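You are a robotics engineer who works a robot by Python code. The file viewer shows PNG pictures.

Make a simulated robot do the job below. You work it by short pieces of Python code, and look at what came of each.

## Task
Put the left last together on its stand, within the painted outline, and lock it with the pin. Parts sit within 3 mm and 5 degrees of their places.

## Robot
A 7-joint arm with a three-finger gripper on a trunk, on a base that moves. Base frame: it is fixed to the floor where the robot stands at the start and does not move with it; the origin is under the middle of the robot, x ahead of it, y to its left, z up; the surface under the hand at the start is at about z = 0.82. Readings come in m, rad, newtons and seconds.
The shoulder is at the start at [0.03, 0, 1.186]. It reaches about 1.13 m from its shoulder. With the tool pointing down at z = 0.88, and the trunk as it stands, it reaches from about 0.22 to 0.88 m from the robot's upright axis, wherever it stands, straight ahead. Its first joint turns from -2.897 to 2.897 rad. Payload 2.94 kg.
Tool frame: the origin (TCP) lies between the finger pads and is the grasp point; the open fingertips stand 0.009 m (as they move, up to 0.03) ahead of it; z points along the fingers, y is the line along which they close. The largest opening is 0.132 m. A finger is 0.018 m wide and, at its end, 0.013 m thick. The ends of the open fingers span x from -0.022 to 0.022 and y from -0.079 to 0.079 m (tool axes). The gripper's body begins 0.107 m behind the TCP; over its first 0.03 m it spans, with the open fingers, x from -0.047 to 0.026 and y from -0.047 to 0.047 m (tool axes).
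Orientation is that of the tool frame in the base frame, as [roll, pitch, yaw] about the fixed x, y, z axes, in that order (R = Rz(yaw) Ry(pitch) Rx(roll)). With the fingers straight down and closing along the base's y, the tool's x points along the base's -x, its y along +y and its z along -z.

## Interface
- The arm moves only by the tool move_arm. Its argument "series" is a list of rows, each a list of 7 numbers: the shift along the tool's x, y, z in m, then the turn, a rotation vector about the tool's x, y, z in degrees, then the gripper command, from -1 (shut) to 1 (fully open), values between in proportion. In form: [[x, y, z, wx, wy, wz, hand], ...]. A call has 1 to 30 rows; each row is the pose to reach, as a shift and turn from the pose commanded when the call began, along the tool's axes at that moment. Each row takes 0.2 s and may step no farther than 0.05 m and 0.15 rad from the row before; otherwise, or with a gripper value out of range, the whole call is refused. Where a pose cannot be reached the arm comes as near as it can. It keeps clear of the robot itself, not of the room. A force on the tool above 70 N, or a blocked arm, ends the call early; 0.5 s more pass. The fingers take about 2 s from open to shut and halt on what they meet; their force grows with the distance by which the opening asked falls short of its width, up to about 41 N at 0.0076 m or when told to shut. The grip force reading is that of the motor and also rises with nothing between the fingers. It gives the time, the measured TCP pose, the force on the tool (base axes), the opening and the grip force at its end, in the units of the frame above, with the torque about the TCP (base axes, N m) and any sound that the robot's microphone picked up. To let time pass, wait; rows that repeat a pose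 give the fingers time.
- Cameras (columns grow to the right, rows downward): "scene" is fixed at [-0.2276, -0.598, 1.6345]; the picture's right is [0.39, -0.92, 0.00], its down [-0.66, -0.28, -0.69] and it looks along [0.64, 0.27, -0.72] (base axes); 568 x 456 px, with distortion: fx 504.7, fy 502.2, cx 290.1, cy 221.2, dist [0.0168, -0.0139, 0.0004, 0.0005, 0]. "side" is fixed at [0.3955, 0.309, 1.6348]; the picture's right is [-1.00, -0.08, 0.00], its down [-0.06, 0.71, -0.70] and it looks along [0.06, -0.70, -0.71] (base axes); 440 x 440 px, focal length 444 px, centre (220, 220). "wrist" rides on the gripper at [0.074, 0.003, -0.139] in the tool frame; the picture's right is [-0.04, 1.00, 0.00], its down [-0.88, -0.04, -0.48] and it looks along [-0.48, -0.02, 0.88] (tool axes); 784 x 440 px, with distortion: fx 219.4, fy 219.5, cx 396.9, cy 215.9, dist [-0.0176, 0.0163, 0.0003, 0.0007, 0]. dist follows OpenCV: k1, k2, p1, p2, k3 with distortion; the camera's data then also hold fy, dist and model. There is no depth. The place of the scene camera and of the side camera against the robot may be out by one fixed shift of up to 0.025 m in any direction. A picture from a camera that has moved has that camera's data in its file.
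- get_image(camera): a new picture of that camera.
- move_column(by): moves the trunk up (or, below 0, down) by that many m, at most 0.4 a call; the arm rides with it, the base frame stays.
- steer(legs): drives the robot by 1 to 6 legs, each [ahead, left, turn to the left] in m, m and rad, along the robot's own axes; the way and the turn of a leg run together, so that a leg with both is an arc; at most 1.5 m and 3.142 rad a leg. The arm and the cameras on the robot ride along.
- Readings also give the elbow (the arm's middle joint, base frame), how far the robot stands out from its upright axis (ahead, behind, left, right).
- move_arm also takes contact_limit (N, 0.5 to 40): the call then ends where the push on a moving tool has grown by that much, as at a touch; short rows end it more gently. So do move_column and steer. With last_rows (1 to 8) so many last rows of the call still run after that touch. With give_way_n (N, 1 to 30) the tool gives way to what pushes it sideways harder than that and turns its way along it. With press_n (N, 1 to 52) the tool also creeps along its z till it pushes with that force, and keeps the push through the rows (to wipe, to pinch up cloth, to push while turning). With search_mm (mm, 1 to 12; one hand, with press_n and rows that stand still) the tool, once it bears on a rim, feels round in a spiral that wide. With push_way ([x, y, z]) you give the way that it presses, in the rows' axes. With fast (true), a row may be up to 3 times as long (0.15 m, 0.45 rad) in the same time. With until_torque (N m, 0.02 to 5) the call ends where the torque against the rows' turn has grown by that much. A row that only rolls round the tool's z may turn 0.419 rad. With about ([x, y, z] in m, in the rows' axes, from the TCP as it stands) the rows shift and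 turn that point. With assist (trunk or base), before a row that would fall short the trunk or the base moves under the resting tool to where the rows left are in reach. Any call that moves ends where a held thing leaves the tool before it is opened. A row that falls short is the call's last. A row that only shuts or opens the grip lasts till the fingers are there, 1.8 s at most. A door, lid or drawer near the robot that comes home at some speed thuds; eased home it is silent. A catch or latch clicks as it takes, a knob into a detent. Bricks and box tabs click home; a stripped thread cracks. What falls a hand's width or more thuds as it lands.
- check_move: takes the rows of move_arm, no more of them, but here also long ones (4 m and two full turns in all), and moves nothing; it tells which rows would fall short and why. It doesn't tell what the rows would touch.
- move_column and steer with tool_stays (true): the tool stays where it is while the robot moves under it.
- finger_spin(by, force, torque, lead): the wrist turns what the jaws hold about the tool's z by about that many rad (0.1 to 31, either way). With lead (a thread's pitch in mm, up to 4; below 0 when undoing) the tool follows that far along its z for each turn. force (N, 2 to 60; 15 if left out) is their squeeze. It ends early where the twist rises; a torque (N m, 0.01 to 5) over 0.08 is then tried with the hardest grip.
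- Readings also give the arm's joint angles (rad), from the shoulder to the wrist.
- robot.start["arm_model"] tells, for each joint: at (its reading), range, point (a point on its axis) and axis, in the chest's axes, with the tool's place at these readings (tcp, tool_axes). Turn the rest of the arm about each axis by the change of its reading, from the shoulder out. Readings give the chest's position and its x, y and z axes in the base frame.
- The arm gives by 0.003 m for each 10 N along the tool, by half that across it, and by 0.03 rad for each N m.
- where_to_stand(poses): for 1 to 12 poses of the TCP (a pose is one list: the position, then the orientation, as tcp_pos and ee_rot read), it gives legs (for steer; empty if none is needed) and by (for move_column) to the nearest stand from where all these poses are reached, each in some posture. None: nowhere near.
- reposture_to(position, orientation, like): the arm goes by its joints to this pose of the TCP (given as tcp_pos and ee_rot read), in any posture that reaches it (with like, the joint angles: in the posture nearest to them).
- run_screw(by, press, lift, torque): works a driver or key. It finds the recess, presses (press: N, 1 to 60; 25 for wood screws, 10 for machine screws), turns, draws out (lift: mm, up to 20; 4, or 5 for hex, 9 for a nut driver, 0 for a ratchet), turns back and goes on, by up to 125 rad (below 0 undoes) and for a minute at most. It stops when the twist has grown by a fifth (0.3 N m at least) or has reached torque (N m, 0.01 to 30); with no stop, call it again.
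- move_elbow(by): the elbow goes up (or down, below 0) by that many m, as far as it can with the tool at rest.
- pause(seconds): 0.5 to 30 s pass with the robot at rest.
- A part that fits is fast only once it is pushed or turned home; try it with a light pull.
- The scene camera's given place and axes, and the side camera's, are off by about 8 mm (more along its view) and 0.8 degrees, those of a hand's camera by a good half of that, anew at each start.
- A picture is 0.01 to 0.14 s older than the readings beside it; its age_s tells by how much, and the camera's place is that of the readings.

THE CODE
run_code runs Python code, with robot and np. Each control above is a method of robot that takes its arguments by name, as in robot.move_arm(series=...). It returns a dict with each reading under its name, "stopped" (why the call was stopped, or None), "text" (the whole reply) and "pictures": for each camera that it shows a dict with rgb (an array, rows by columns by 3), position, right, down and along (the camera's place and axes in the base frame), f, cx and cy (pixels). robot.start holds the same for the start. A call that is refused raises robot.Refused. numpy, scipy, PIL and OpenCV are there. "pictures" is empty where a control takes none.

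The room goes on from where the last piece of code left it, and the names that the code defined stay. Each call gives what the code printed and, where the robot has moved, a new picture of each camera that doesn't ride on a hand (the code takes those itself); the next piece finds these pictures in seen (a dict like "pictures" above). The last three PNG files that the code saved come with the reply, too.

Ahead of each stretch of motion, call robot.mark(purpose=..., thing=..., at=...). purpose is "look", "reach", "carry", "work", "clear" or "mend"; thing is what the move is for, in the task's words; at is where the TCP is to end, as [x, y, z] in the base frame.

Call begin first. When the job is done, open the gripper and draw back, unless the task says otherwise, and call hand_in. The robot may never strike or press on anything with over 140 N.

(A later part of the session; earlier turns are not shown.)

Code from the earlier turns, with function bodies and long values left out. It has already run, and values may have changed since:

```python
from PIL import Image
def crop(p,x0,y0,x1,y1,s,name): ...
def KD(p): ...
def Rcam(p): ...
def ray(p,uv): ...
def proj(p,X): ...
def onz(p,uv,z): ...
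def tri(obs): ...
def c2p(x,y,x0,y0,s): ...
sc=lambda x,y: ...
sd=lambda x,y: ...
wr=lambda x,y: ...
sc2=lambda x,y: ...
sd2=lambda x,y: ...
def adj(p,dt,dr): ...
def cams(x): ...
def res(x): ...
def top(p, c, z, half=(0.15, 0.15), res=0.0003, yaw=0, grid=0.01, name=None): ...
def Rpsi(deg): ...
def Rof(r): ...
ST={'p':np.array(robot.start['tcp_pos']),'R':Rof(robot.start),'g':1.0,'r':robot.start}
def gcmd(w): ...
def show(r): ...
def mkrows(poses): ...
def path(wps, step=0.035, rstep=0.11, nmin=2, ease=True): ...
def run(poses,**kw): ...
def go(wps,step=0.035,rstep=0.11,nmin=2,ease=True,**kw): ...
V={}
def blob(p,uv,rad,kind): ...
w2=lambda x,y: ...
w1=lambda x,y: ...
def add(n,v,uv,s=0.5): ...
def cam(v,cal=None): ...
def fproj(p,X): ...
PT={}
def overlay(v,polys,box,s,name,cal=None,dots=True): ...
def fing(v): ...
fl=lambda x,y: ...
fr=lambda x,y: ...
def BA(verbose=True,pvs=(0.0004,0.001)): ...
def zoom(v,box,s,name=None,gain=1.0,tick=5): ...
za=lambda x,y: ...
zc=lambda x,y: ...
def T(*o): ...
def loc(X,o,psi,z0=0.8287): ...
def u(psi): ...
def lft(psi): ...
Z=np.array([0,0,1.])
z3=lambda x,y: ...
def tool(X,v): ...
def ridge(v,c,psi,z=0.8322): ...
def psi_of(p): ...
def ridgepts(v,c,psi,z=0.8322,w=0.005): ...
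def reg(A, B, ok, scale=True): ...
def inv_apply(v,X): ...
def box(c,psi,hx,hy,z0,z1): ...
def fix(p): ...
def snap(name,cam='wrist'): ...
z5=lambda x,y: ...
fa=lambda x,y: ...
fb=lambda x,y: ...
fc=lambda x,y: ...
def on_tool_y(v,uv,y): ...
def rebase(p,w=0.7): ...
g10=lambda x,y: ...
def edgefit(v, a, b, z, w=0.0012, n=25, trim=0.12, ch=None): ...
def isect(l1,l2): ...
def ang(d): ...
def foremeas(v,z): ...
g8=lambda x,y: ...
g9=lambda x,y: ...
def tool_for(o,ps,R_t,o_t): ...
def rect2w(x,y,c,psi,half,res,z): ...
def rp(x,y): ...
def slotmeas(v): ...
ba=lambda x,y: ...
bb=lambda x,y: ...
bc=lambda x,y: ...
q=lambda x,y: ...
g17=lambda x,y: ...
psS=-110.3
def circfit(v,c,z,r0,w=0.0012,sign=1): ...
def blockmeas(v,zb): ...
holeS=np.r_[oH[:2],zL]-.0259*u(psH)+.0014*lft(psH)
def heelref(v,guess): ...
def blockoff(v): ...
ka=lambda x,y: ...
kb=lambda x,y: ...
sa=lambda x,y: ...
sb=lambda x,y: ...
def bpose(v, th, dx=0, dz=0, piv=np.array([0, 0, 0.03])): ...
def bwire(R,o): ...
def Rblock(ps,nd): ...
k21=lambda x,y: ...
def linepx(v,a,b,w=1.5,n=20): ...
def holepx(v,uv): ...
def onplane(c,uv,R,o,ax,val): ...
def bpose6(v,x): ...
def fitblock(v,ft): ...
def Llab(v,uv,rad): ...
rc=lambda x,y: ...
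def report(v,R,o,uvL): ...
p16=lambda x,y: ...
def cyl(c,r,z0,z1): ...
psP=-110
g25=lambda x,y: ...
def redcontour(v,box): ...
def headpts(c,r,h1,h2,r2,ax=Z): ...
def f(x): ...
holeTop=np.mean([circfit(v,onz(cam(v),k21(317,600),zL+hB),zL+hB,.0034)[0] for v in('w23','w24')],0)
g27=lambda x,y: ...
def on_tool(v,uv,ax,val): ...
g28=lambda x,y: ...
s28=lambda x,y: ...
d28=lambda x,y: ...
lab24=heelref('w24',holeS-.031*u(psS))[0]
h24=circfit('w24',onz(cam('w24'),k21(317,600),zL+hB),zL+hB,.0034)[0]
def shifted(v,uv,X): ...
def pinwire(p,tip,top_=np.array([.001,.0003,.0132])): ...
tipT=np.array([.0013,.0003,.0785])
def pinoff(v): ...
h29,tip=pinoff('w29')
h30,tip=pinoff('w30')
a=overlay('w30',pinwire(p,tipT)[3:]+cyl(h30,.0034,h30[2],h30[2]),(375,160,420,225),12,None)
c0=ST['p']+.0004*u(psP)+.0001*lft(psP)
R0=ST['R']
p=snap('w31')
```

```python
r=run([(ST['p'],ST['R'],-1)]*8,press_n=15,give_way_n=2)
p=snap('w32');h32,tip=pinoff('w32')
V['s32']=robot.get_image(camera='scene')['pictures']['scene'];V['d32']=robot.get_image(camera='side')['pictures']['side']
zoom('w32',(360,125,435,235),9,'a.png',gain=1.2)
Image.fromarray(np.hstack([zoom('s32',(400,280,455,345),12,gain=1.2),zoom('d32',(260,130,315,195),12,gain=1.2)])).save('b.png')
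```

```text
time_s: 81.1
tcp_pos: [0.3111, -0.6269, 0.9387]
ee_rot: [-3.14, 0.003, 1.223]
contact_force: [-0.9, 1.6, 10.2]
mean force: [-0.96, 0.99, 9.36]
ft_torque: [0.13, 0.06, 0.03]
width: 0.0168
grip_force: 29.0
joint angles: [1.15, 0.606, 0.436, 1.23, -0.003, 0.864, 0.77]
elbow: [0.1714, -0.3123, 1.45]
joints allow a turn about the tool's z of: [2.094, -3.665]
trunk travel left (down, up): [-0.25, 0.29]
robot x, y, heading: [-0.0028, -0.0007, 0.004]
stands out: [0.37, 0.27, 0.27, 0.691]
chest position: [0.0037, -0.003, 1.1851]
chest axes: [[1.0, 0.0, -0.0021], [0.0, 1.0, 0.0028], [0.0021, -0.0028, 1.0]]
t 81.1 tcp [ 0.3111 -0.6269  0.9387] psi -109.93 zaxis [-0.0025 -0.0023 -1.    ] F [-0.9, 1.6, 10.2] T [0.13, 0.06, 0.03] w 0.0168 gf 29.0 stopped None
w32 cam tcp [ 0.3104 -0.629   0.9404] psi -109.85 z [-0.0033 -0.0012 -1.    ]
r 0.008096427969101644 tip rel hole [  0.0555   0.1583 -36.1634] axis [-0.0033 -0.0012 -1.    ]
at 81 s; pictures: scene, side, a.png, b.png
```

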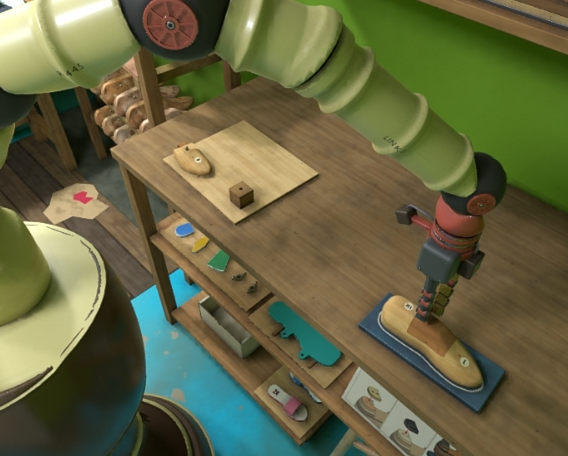

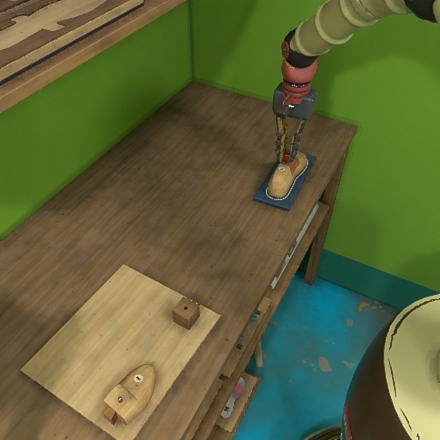

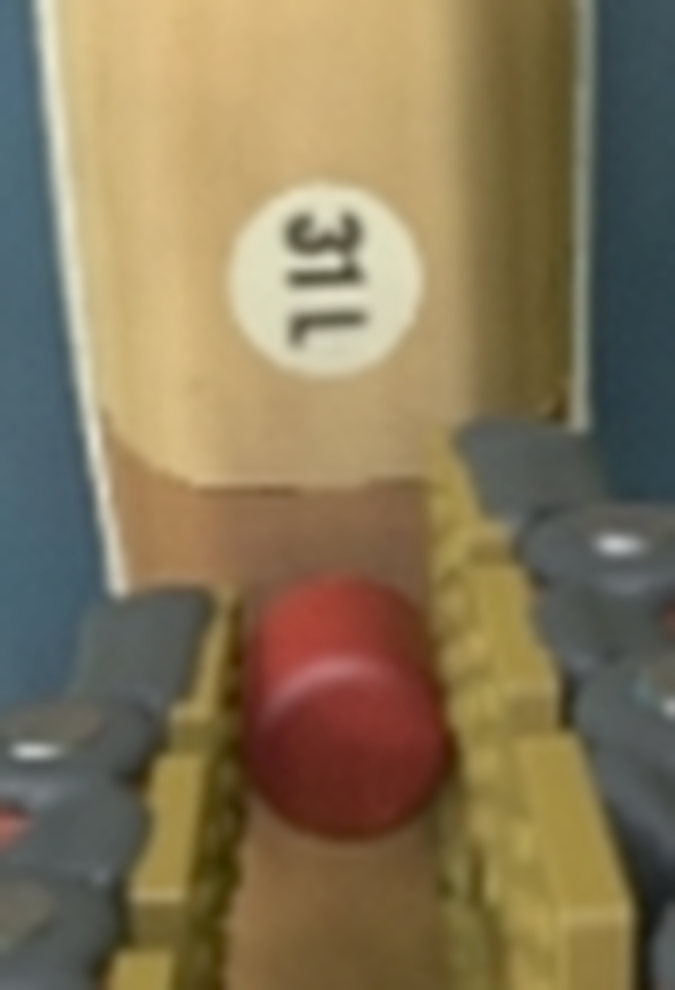

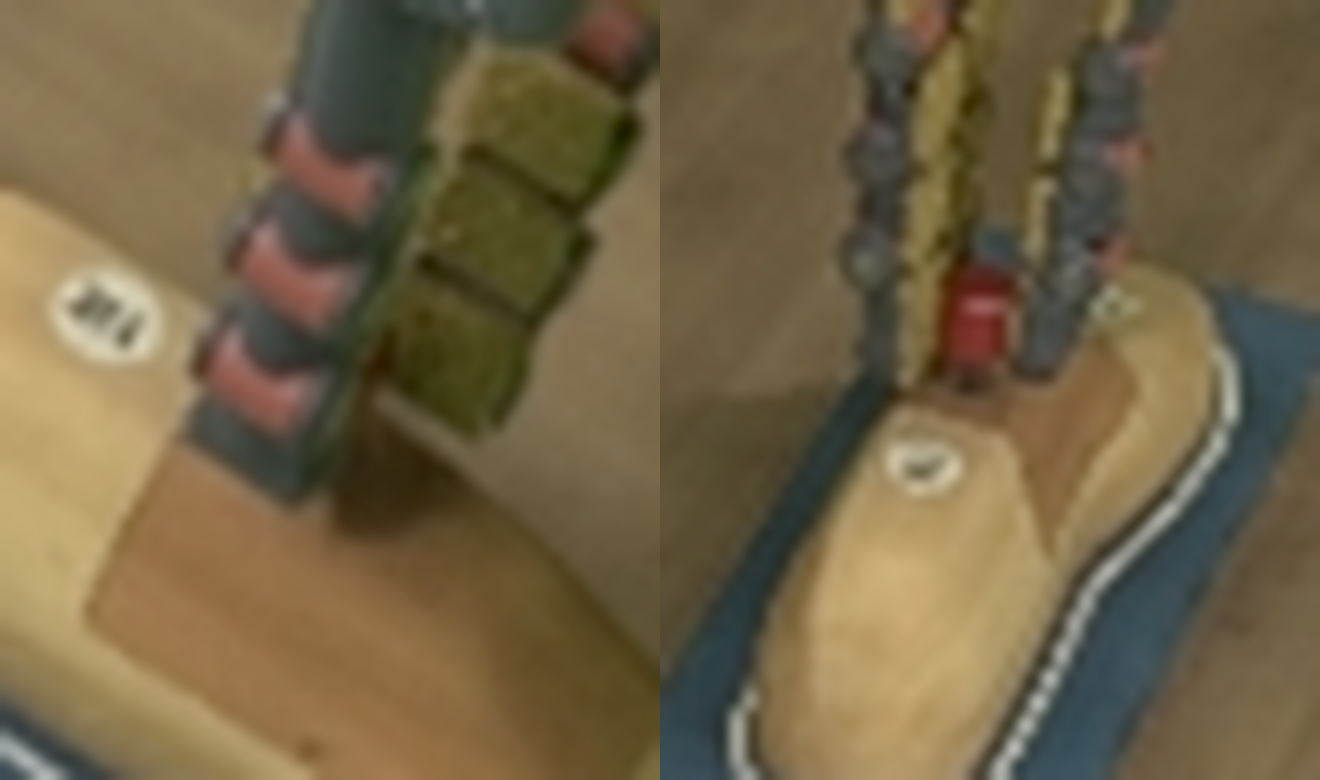

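```python
r=run([(ST['p'],ST['R'],-1)]*10,press_n=22,give_way_n=2)
p=snap('w33');h33,tip=pinoff('w33')
V['s33']=robot.get_image(camera='scene')['pictures']['scene'];V['d33']=robot.get_image(camera='side')['pictures']['side']
zoom('w33',(360,125,435,235),9,'a.png',gain=1.2)
Image.fromarray(np.hstack([zoom('s33',(400,280,455,345),12,gain=1.2),zoom('d33',(260,130,315,195),12,gain=1.2)])).save('b.png')
```

```text
time_s: 83.3
tcp_pos: [0.3108, -0.6273, 0.9277]
ee_rot: [-3.141, 0.002, 1.223]
contact_force: [-2.8, 1.7, 22.3]
mean force: [-1.63, 2.07, 15.68]
ft_torque: [0.18, 0.02, -0.01]
width: 0.0168
grip_force: 28.7
joint angles: [1.15, 0.625, 0.442, 1.223, -0.002, 0.846, 0.77]
elbow: [0.1708, -0.3177, 1.4389]
joints allow a turn about the tool's z of: [2.094, -3.665]
trunk travel left (down, up): [-0.25, 0.29]
robot x, y, heading: [-0.0028, -0.0007, 0.004]
stands out: [0.37, 0.27, 0.27, 0.69]
chest position: [0.001, -0.0027, 1.1854]
chest axes: [[1.0, -0.0001, -0.0011], [0.0001, 1.0, 0.0014], [0.0011, -0.0014, 1.0]]
heard: snap
t 83.3 tcp [ 0.3108 -0.6273  0.9277] psi -109.93 zaxis [-0.0012 -0.0017 -1.    ] F [-2.8, 1.7, 22.3] T [0.18, 0.02, -0.01] w 0.0168 gf 28.7 stopped None
w33 cam tcp [ 0.3105 -0.6275  0.9278] psi -110.04 z [ 0.0017 -0.0021 -1.    ]
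r 0.008015773635565014 tip rel hole [  0.0029   0.2613 -48.7352] axis [ 0.0017 -0.0021 -1.    ]
at 83 s; pictures: scene, side, a.png, b.png
```

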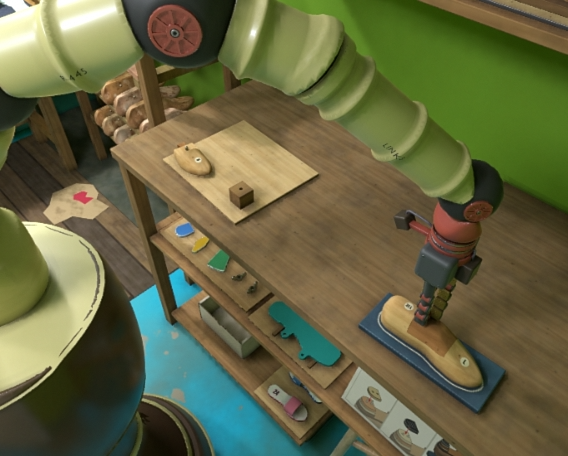

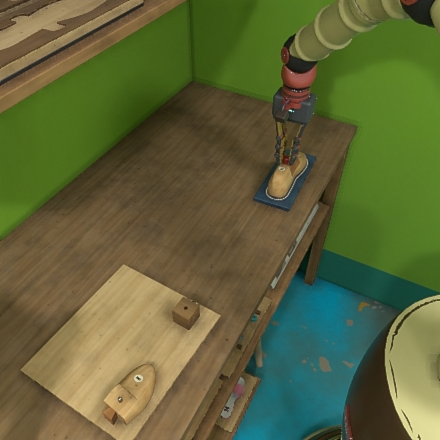

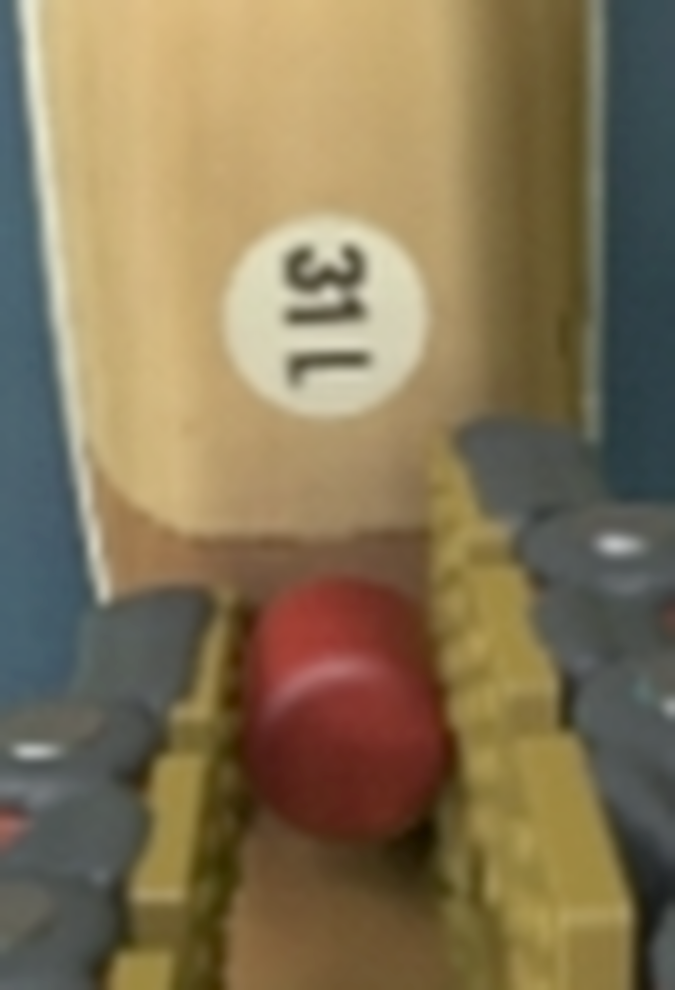

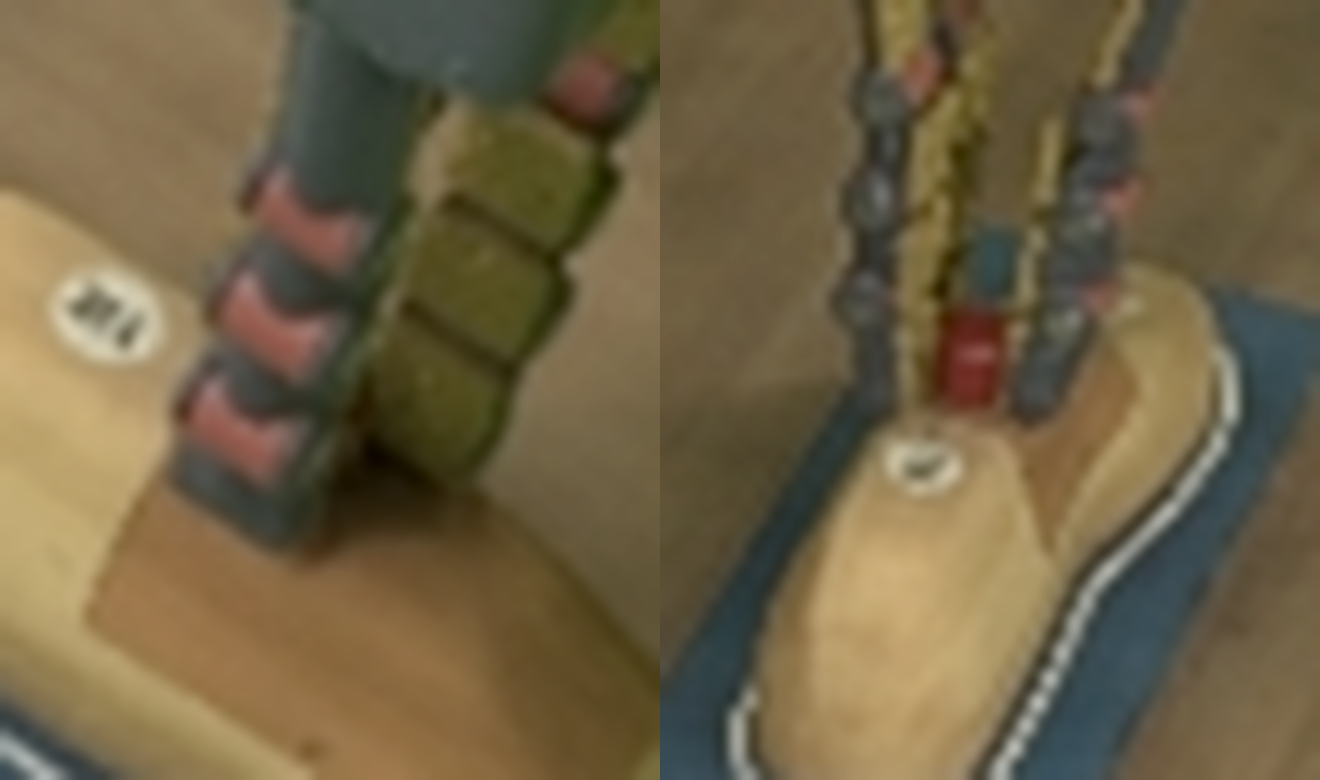

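```python
robot.mark(purpose='clear',thing='pin',at=[0.33,-0.57,1.05])
c0=ST['p'].copy();R0=ST['R']
r=run([(c0+Z*.004,R0,-1),(c0+Z*.007,R0,-1)])
fz=r['contact_force'][2];k=.007/max(22.3-fz,5);rest=float(np.clip(fz*k,0,.006));print(fz,rest)
c1=ST['p']+Z*rest
r=run([(c1,R0,gcmd(.024)),(c1+Z*.002,R0,gcmd(.04))])
p=snap('w34');rebase(p,.5);p0=ST['p'].copy()
r=go([(p0+Z*.05,Rpsi(psP),gcmd(.075)),(np.array([.33,-.57,1.05]),Rpsi(psP),1.0)],step=.025)
p=snap('w35');zoom('w35',(310,130,490,340),6,'a.png',gain=1.1)
V['s35']=robot.get_image(camera='scene')['pictures']['scene'];V['d35']=robot.get_image(camera='side')['pictures']['side']
zoom('s35',(355,280,510,420),8,'b.png',gain=1.1);zoom('d35',(245,135,325,220),11,'c.png',gain=1.1);
```

```text
t 83.9 tcp [ 0.3108 -0.6273  0.9277] psi -109.93 zaxis [-0.0012 -0.0017 -1.    ] F [0.8, -0.4, 9.0] T [0.04, -0.07, -0.01] w 0.0168 gf 28.6 stopped None
9.0 0.004736842105263157
t 85.0 tcp [ 0.3095 -0.6255  0.9306] psi -110.04 zaxis [ 0.0005  0.003  -1.    ] F [0.3, -0.3, -0.2] T [0.02, 0.01, -0.02] w 0.0397 gf 0.5 stopped None
w34 cam tcp [ 0.3084 -0.6268  0.9295] psi -109.89 z [-0.001   0.0045 -1.    ]
t 86.9 tcp [ 0.3318 -0.57    1.0504] psi -110.04 zaxis [-0.0012 -0.0049 -1.    ] F [-0.1, 0.9, 0.5] T [-0.02, 0.0, 0.01] w 0.1316 gf 0.1 stopped None
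w35 cam tcp [ 0.3324 -0.569   1.0504] psi -109.90 z [-0.0024 -0.001  -1.    ]
at 87 s; pictures: scene, side, a.png, b.png, c.png
```

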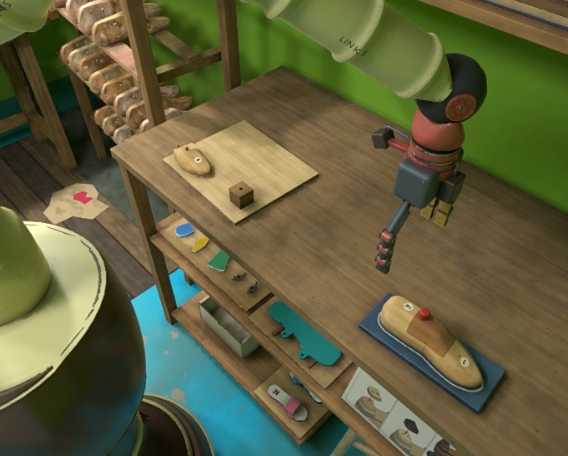

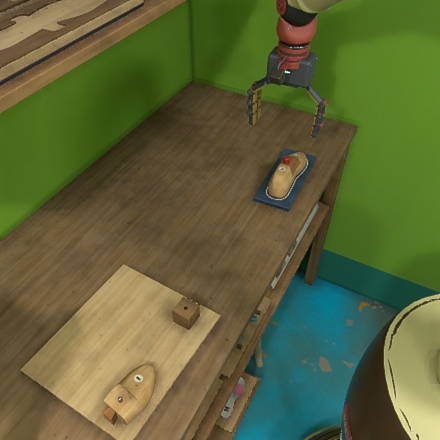

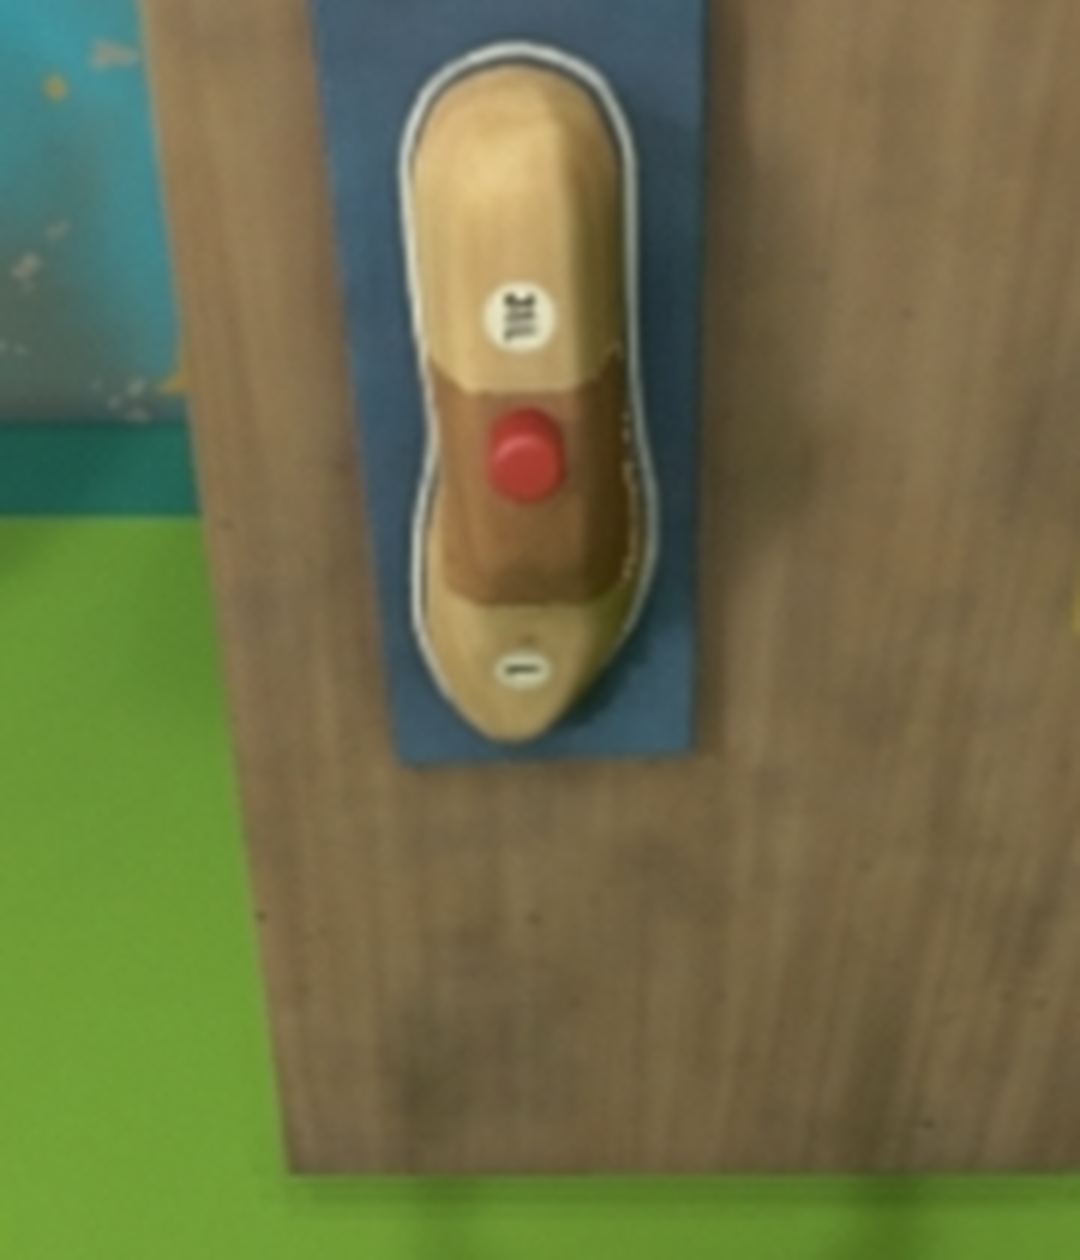

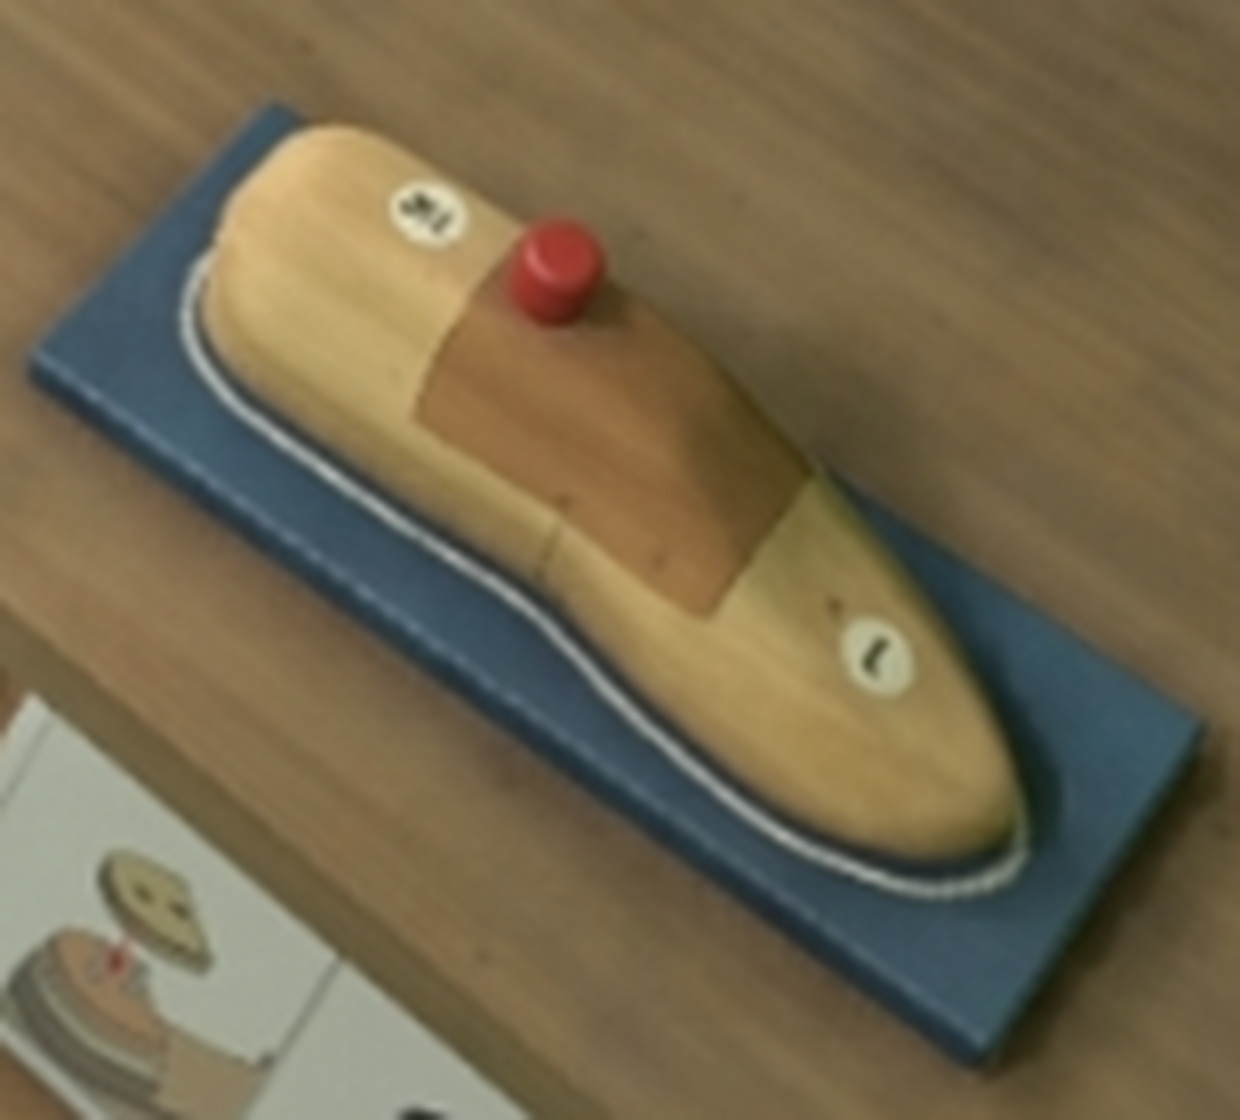

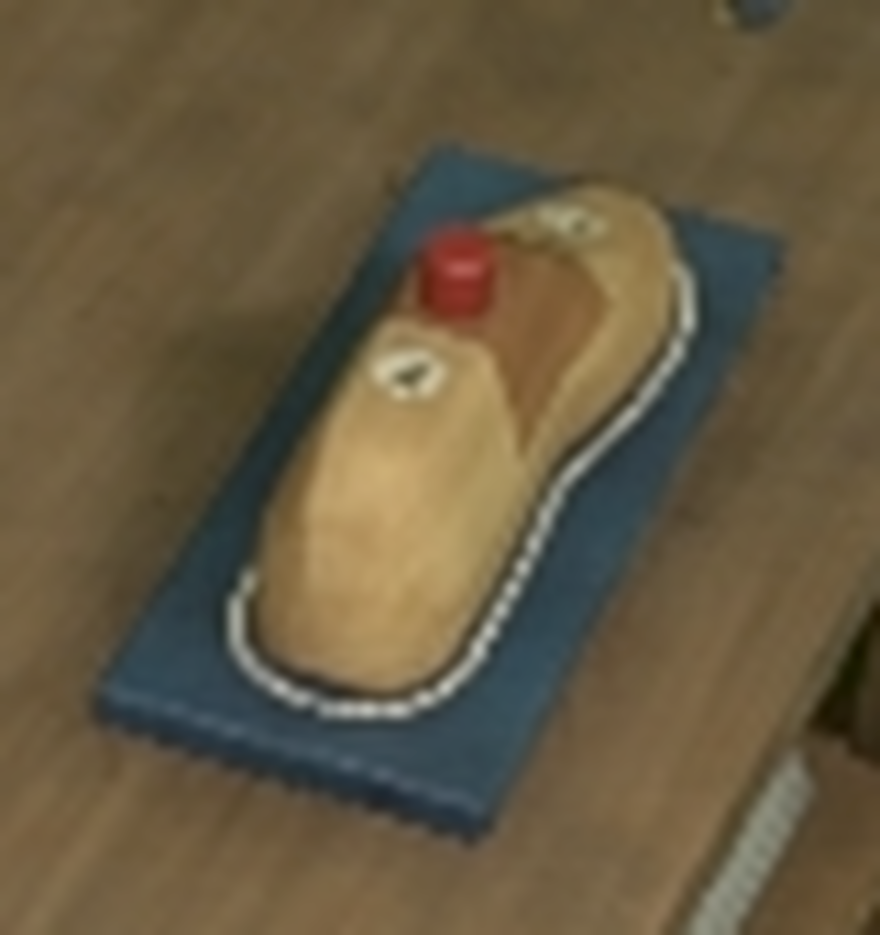

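```python
e35=lambda x,y:c2p(x,y,310,130,6);es=lambda x,y:c2p(x,y,355,280,8);ed=lambda x,y:c2p(x,y,245,135,11)
pt=T(('w35',e35(528,468)),('s35',es(563,255)),('d35',ed(461,249)));lb=T(('w35',e35(521,317)),('s35',es(429,213)),('d35',ed(409,373)));ll=T(('w35',e35(522,669)),('s35',es(878,657)),('d35',ed(567,222)))
print('pin top over heel label',(pt-lb)[2],'L label under heel label',(lb-ll)[2],'(on the board:',PT['Hlabel'][2]-PT['Llabel'][2],') label distance',np.linalg.norm((lb-ll)[:2]))
Image.fromarray(np.hstack([zoom('d0',(90,280,225,440),5),zoom('d35',(90,280,225,440),5)])).save('a.png')
```

```text
[ 0.3093 -0.6257  0.9144] [[-0.5, 1.2], [-0.3, -0.2], [-0.4, 0.3]]
[ 0.3198 -0.5971  0.8993] [[-0.3, 1.0], [-0.3, -0.2], [-0.3, 0.2]]
[ 0.2741 -0.7098  0.8616] [[0.2, 0.9], [-0.4, -0.2], [-0.0, 0.4]]
pin top over heel label 0.015045845477333897 L label under heel label 0.03770396624743966 (on the board: 0.037309896347926697 ) label distance 0.1216671009979174
at 87 s; pictures: a.png
```

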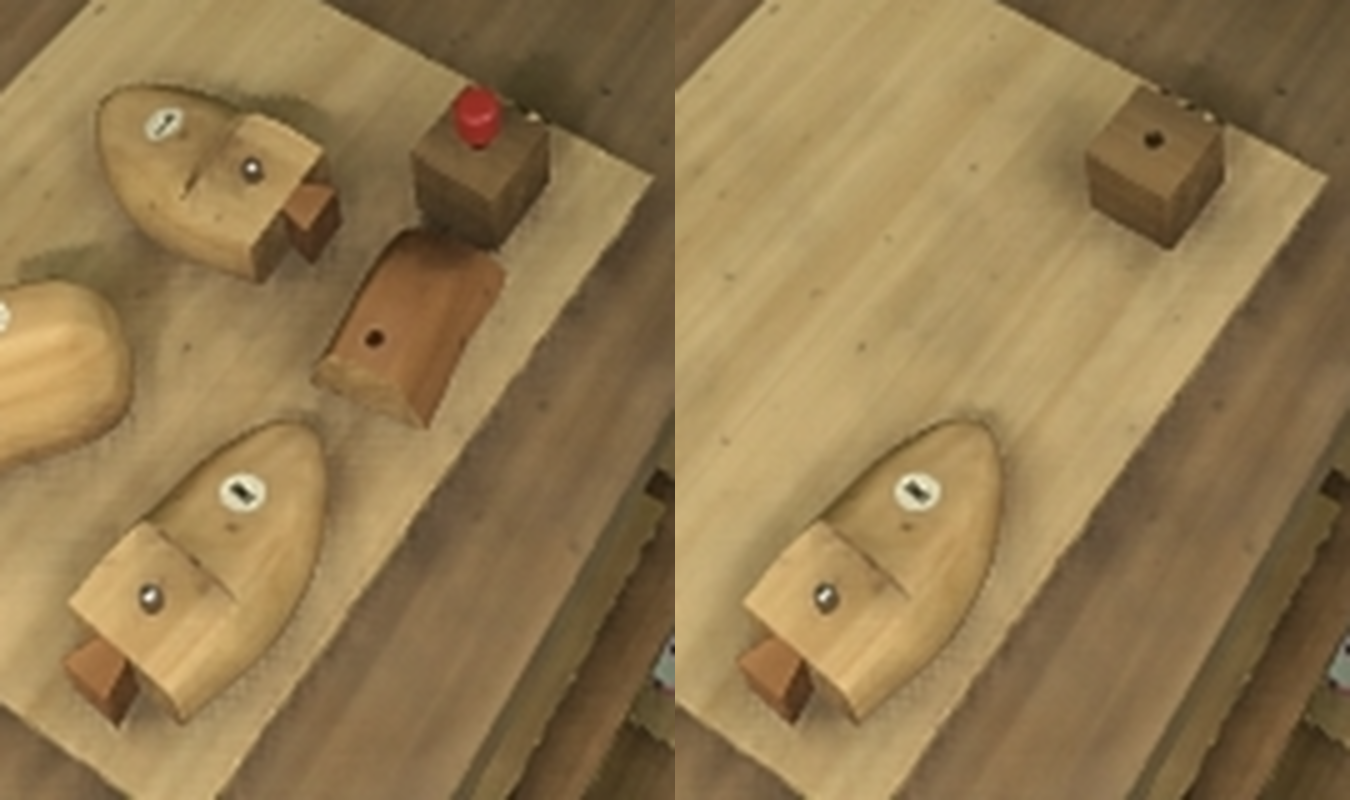

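Request:
hand_in()

```text
Handed in.
```

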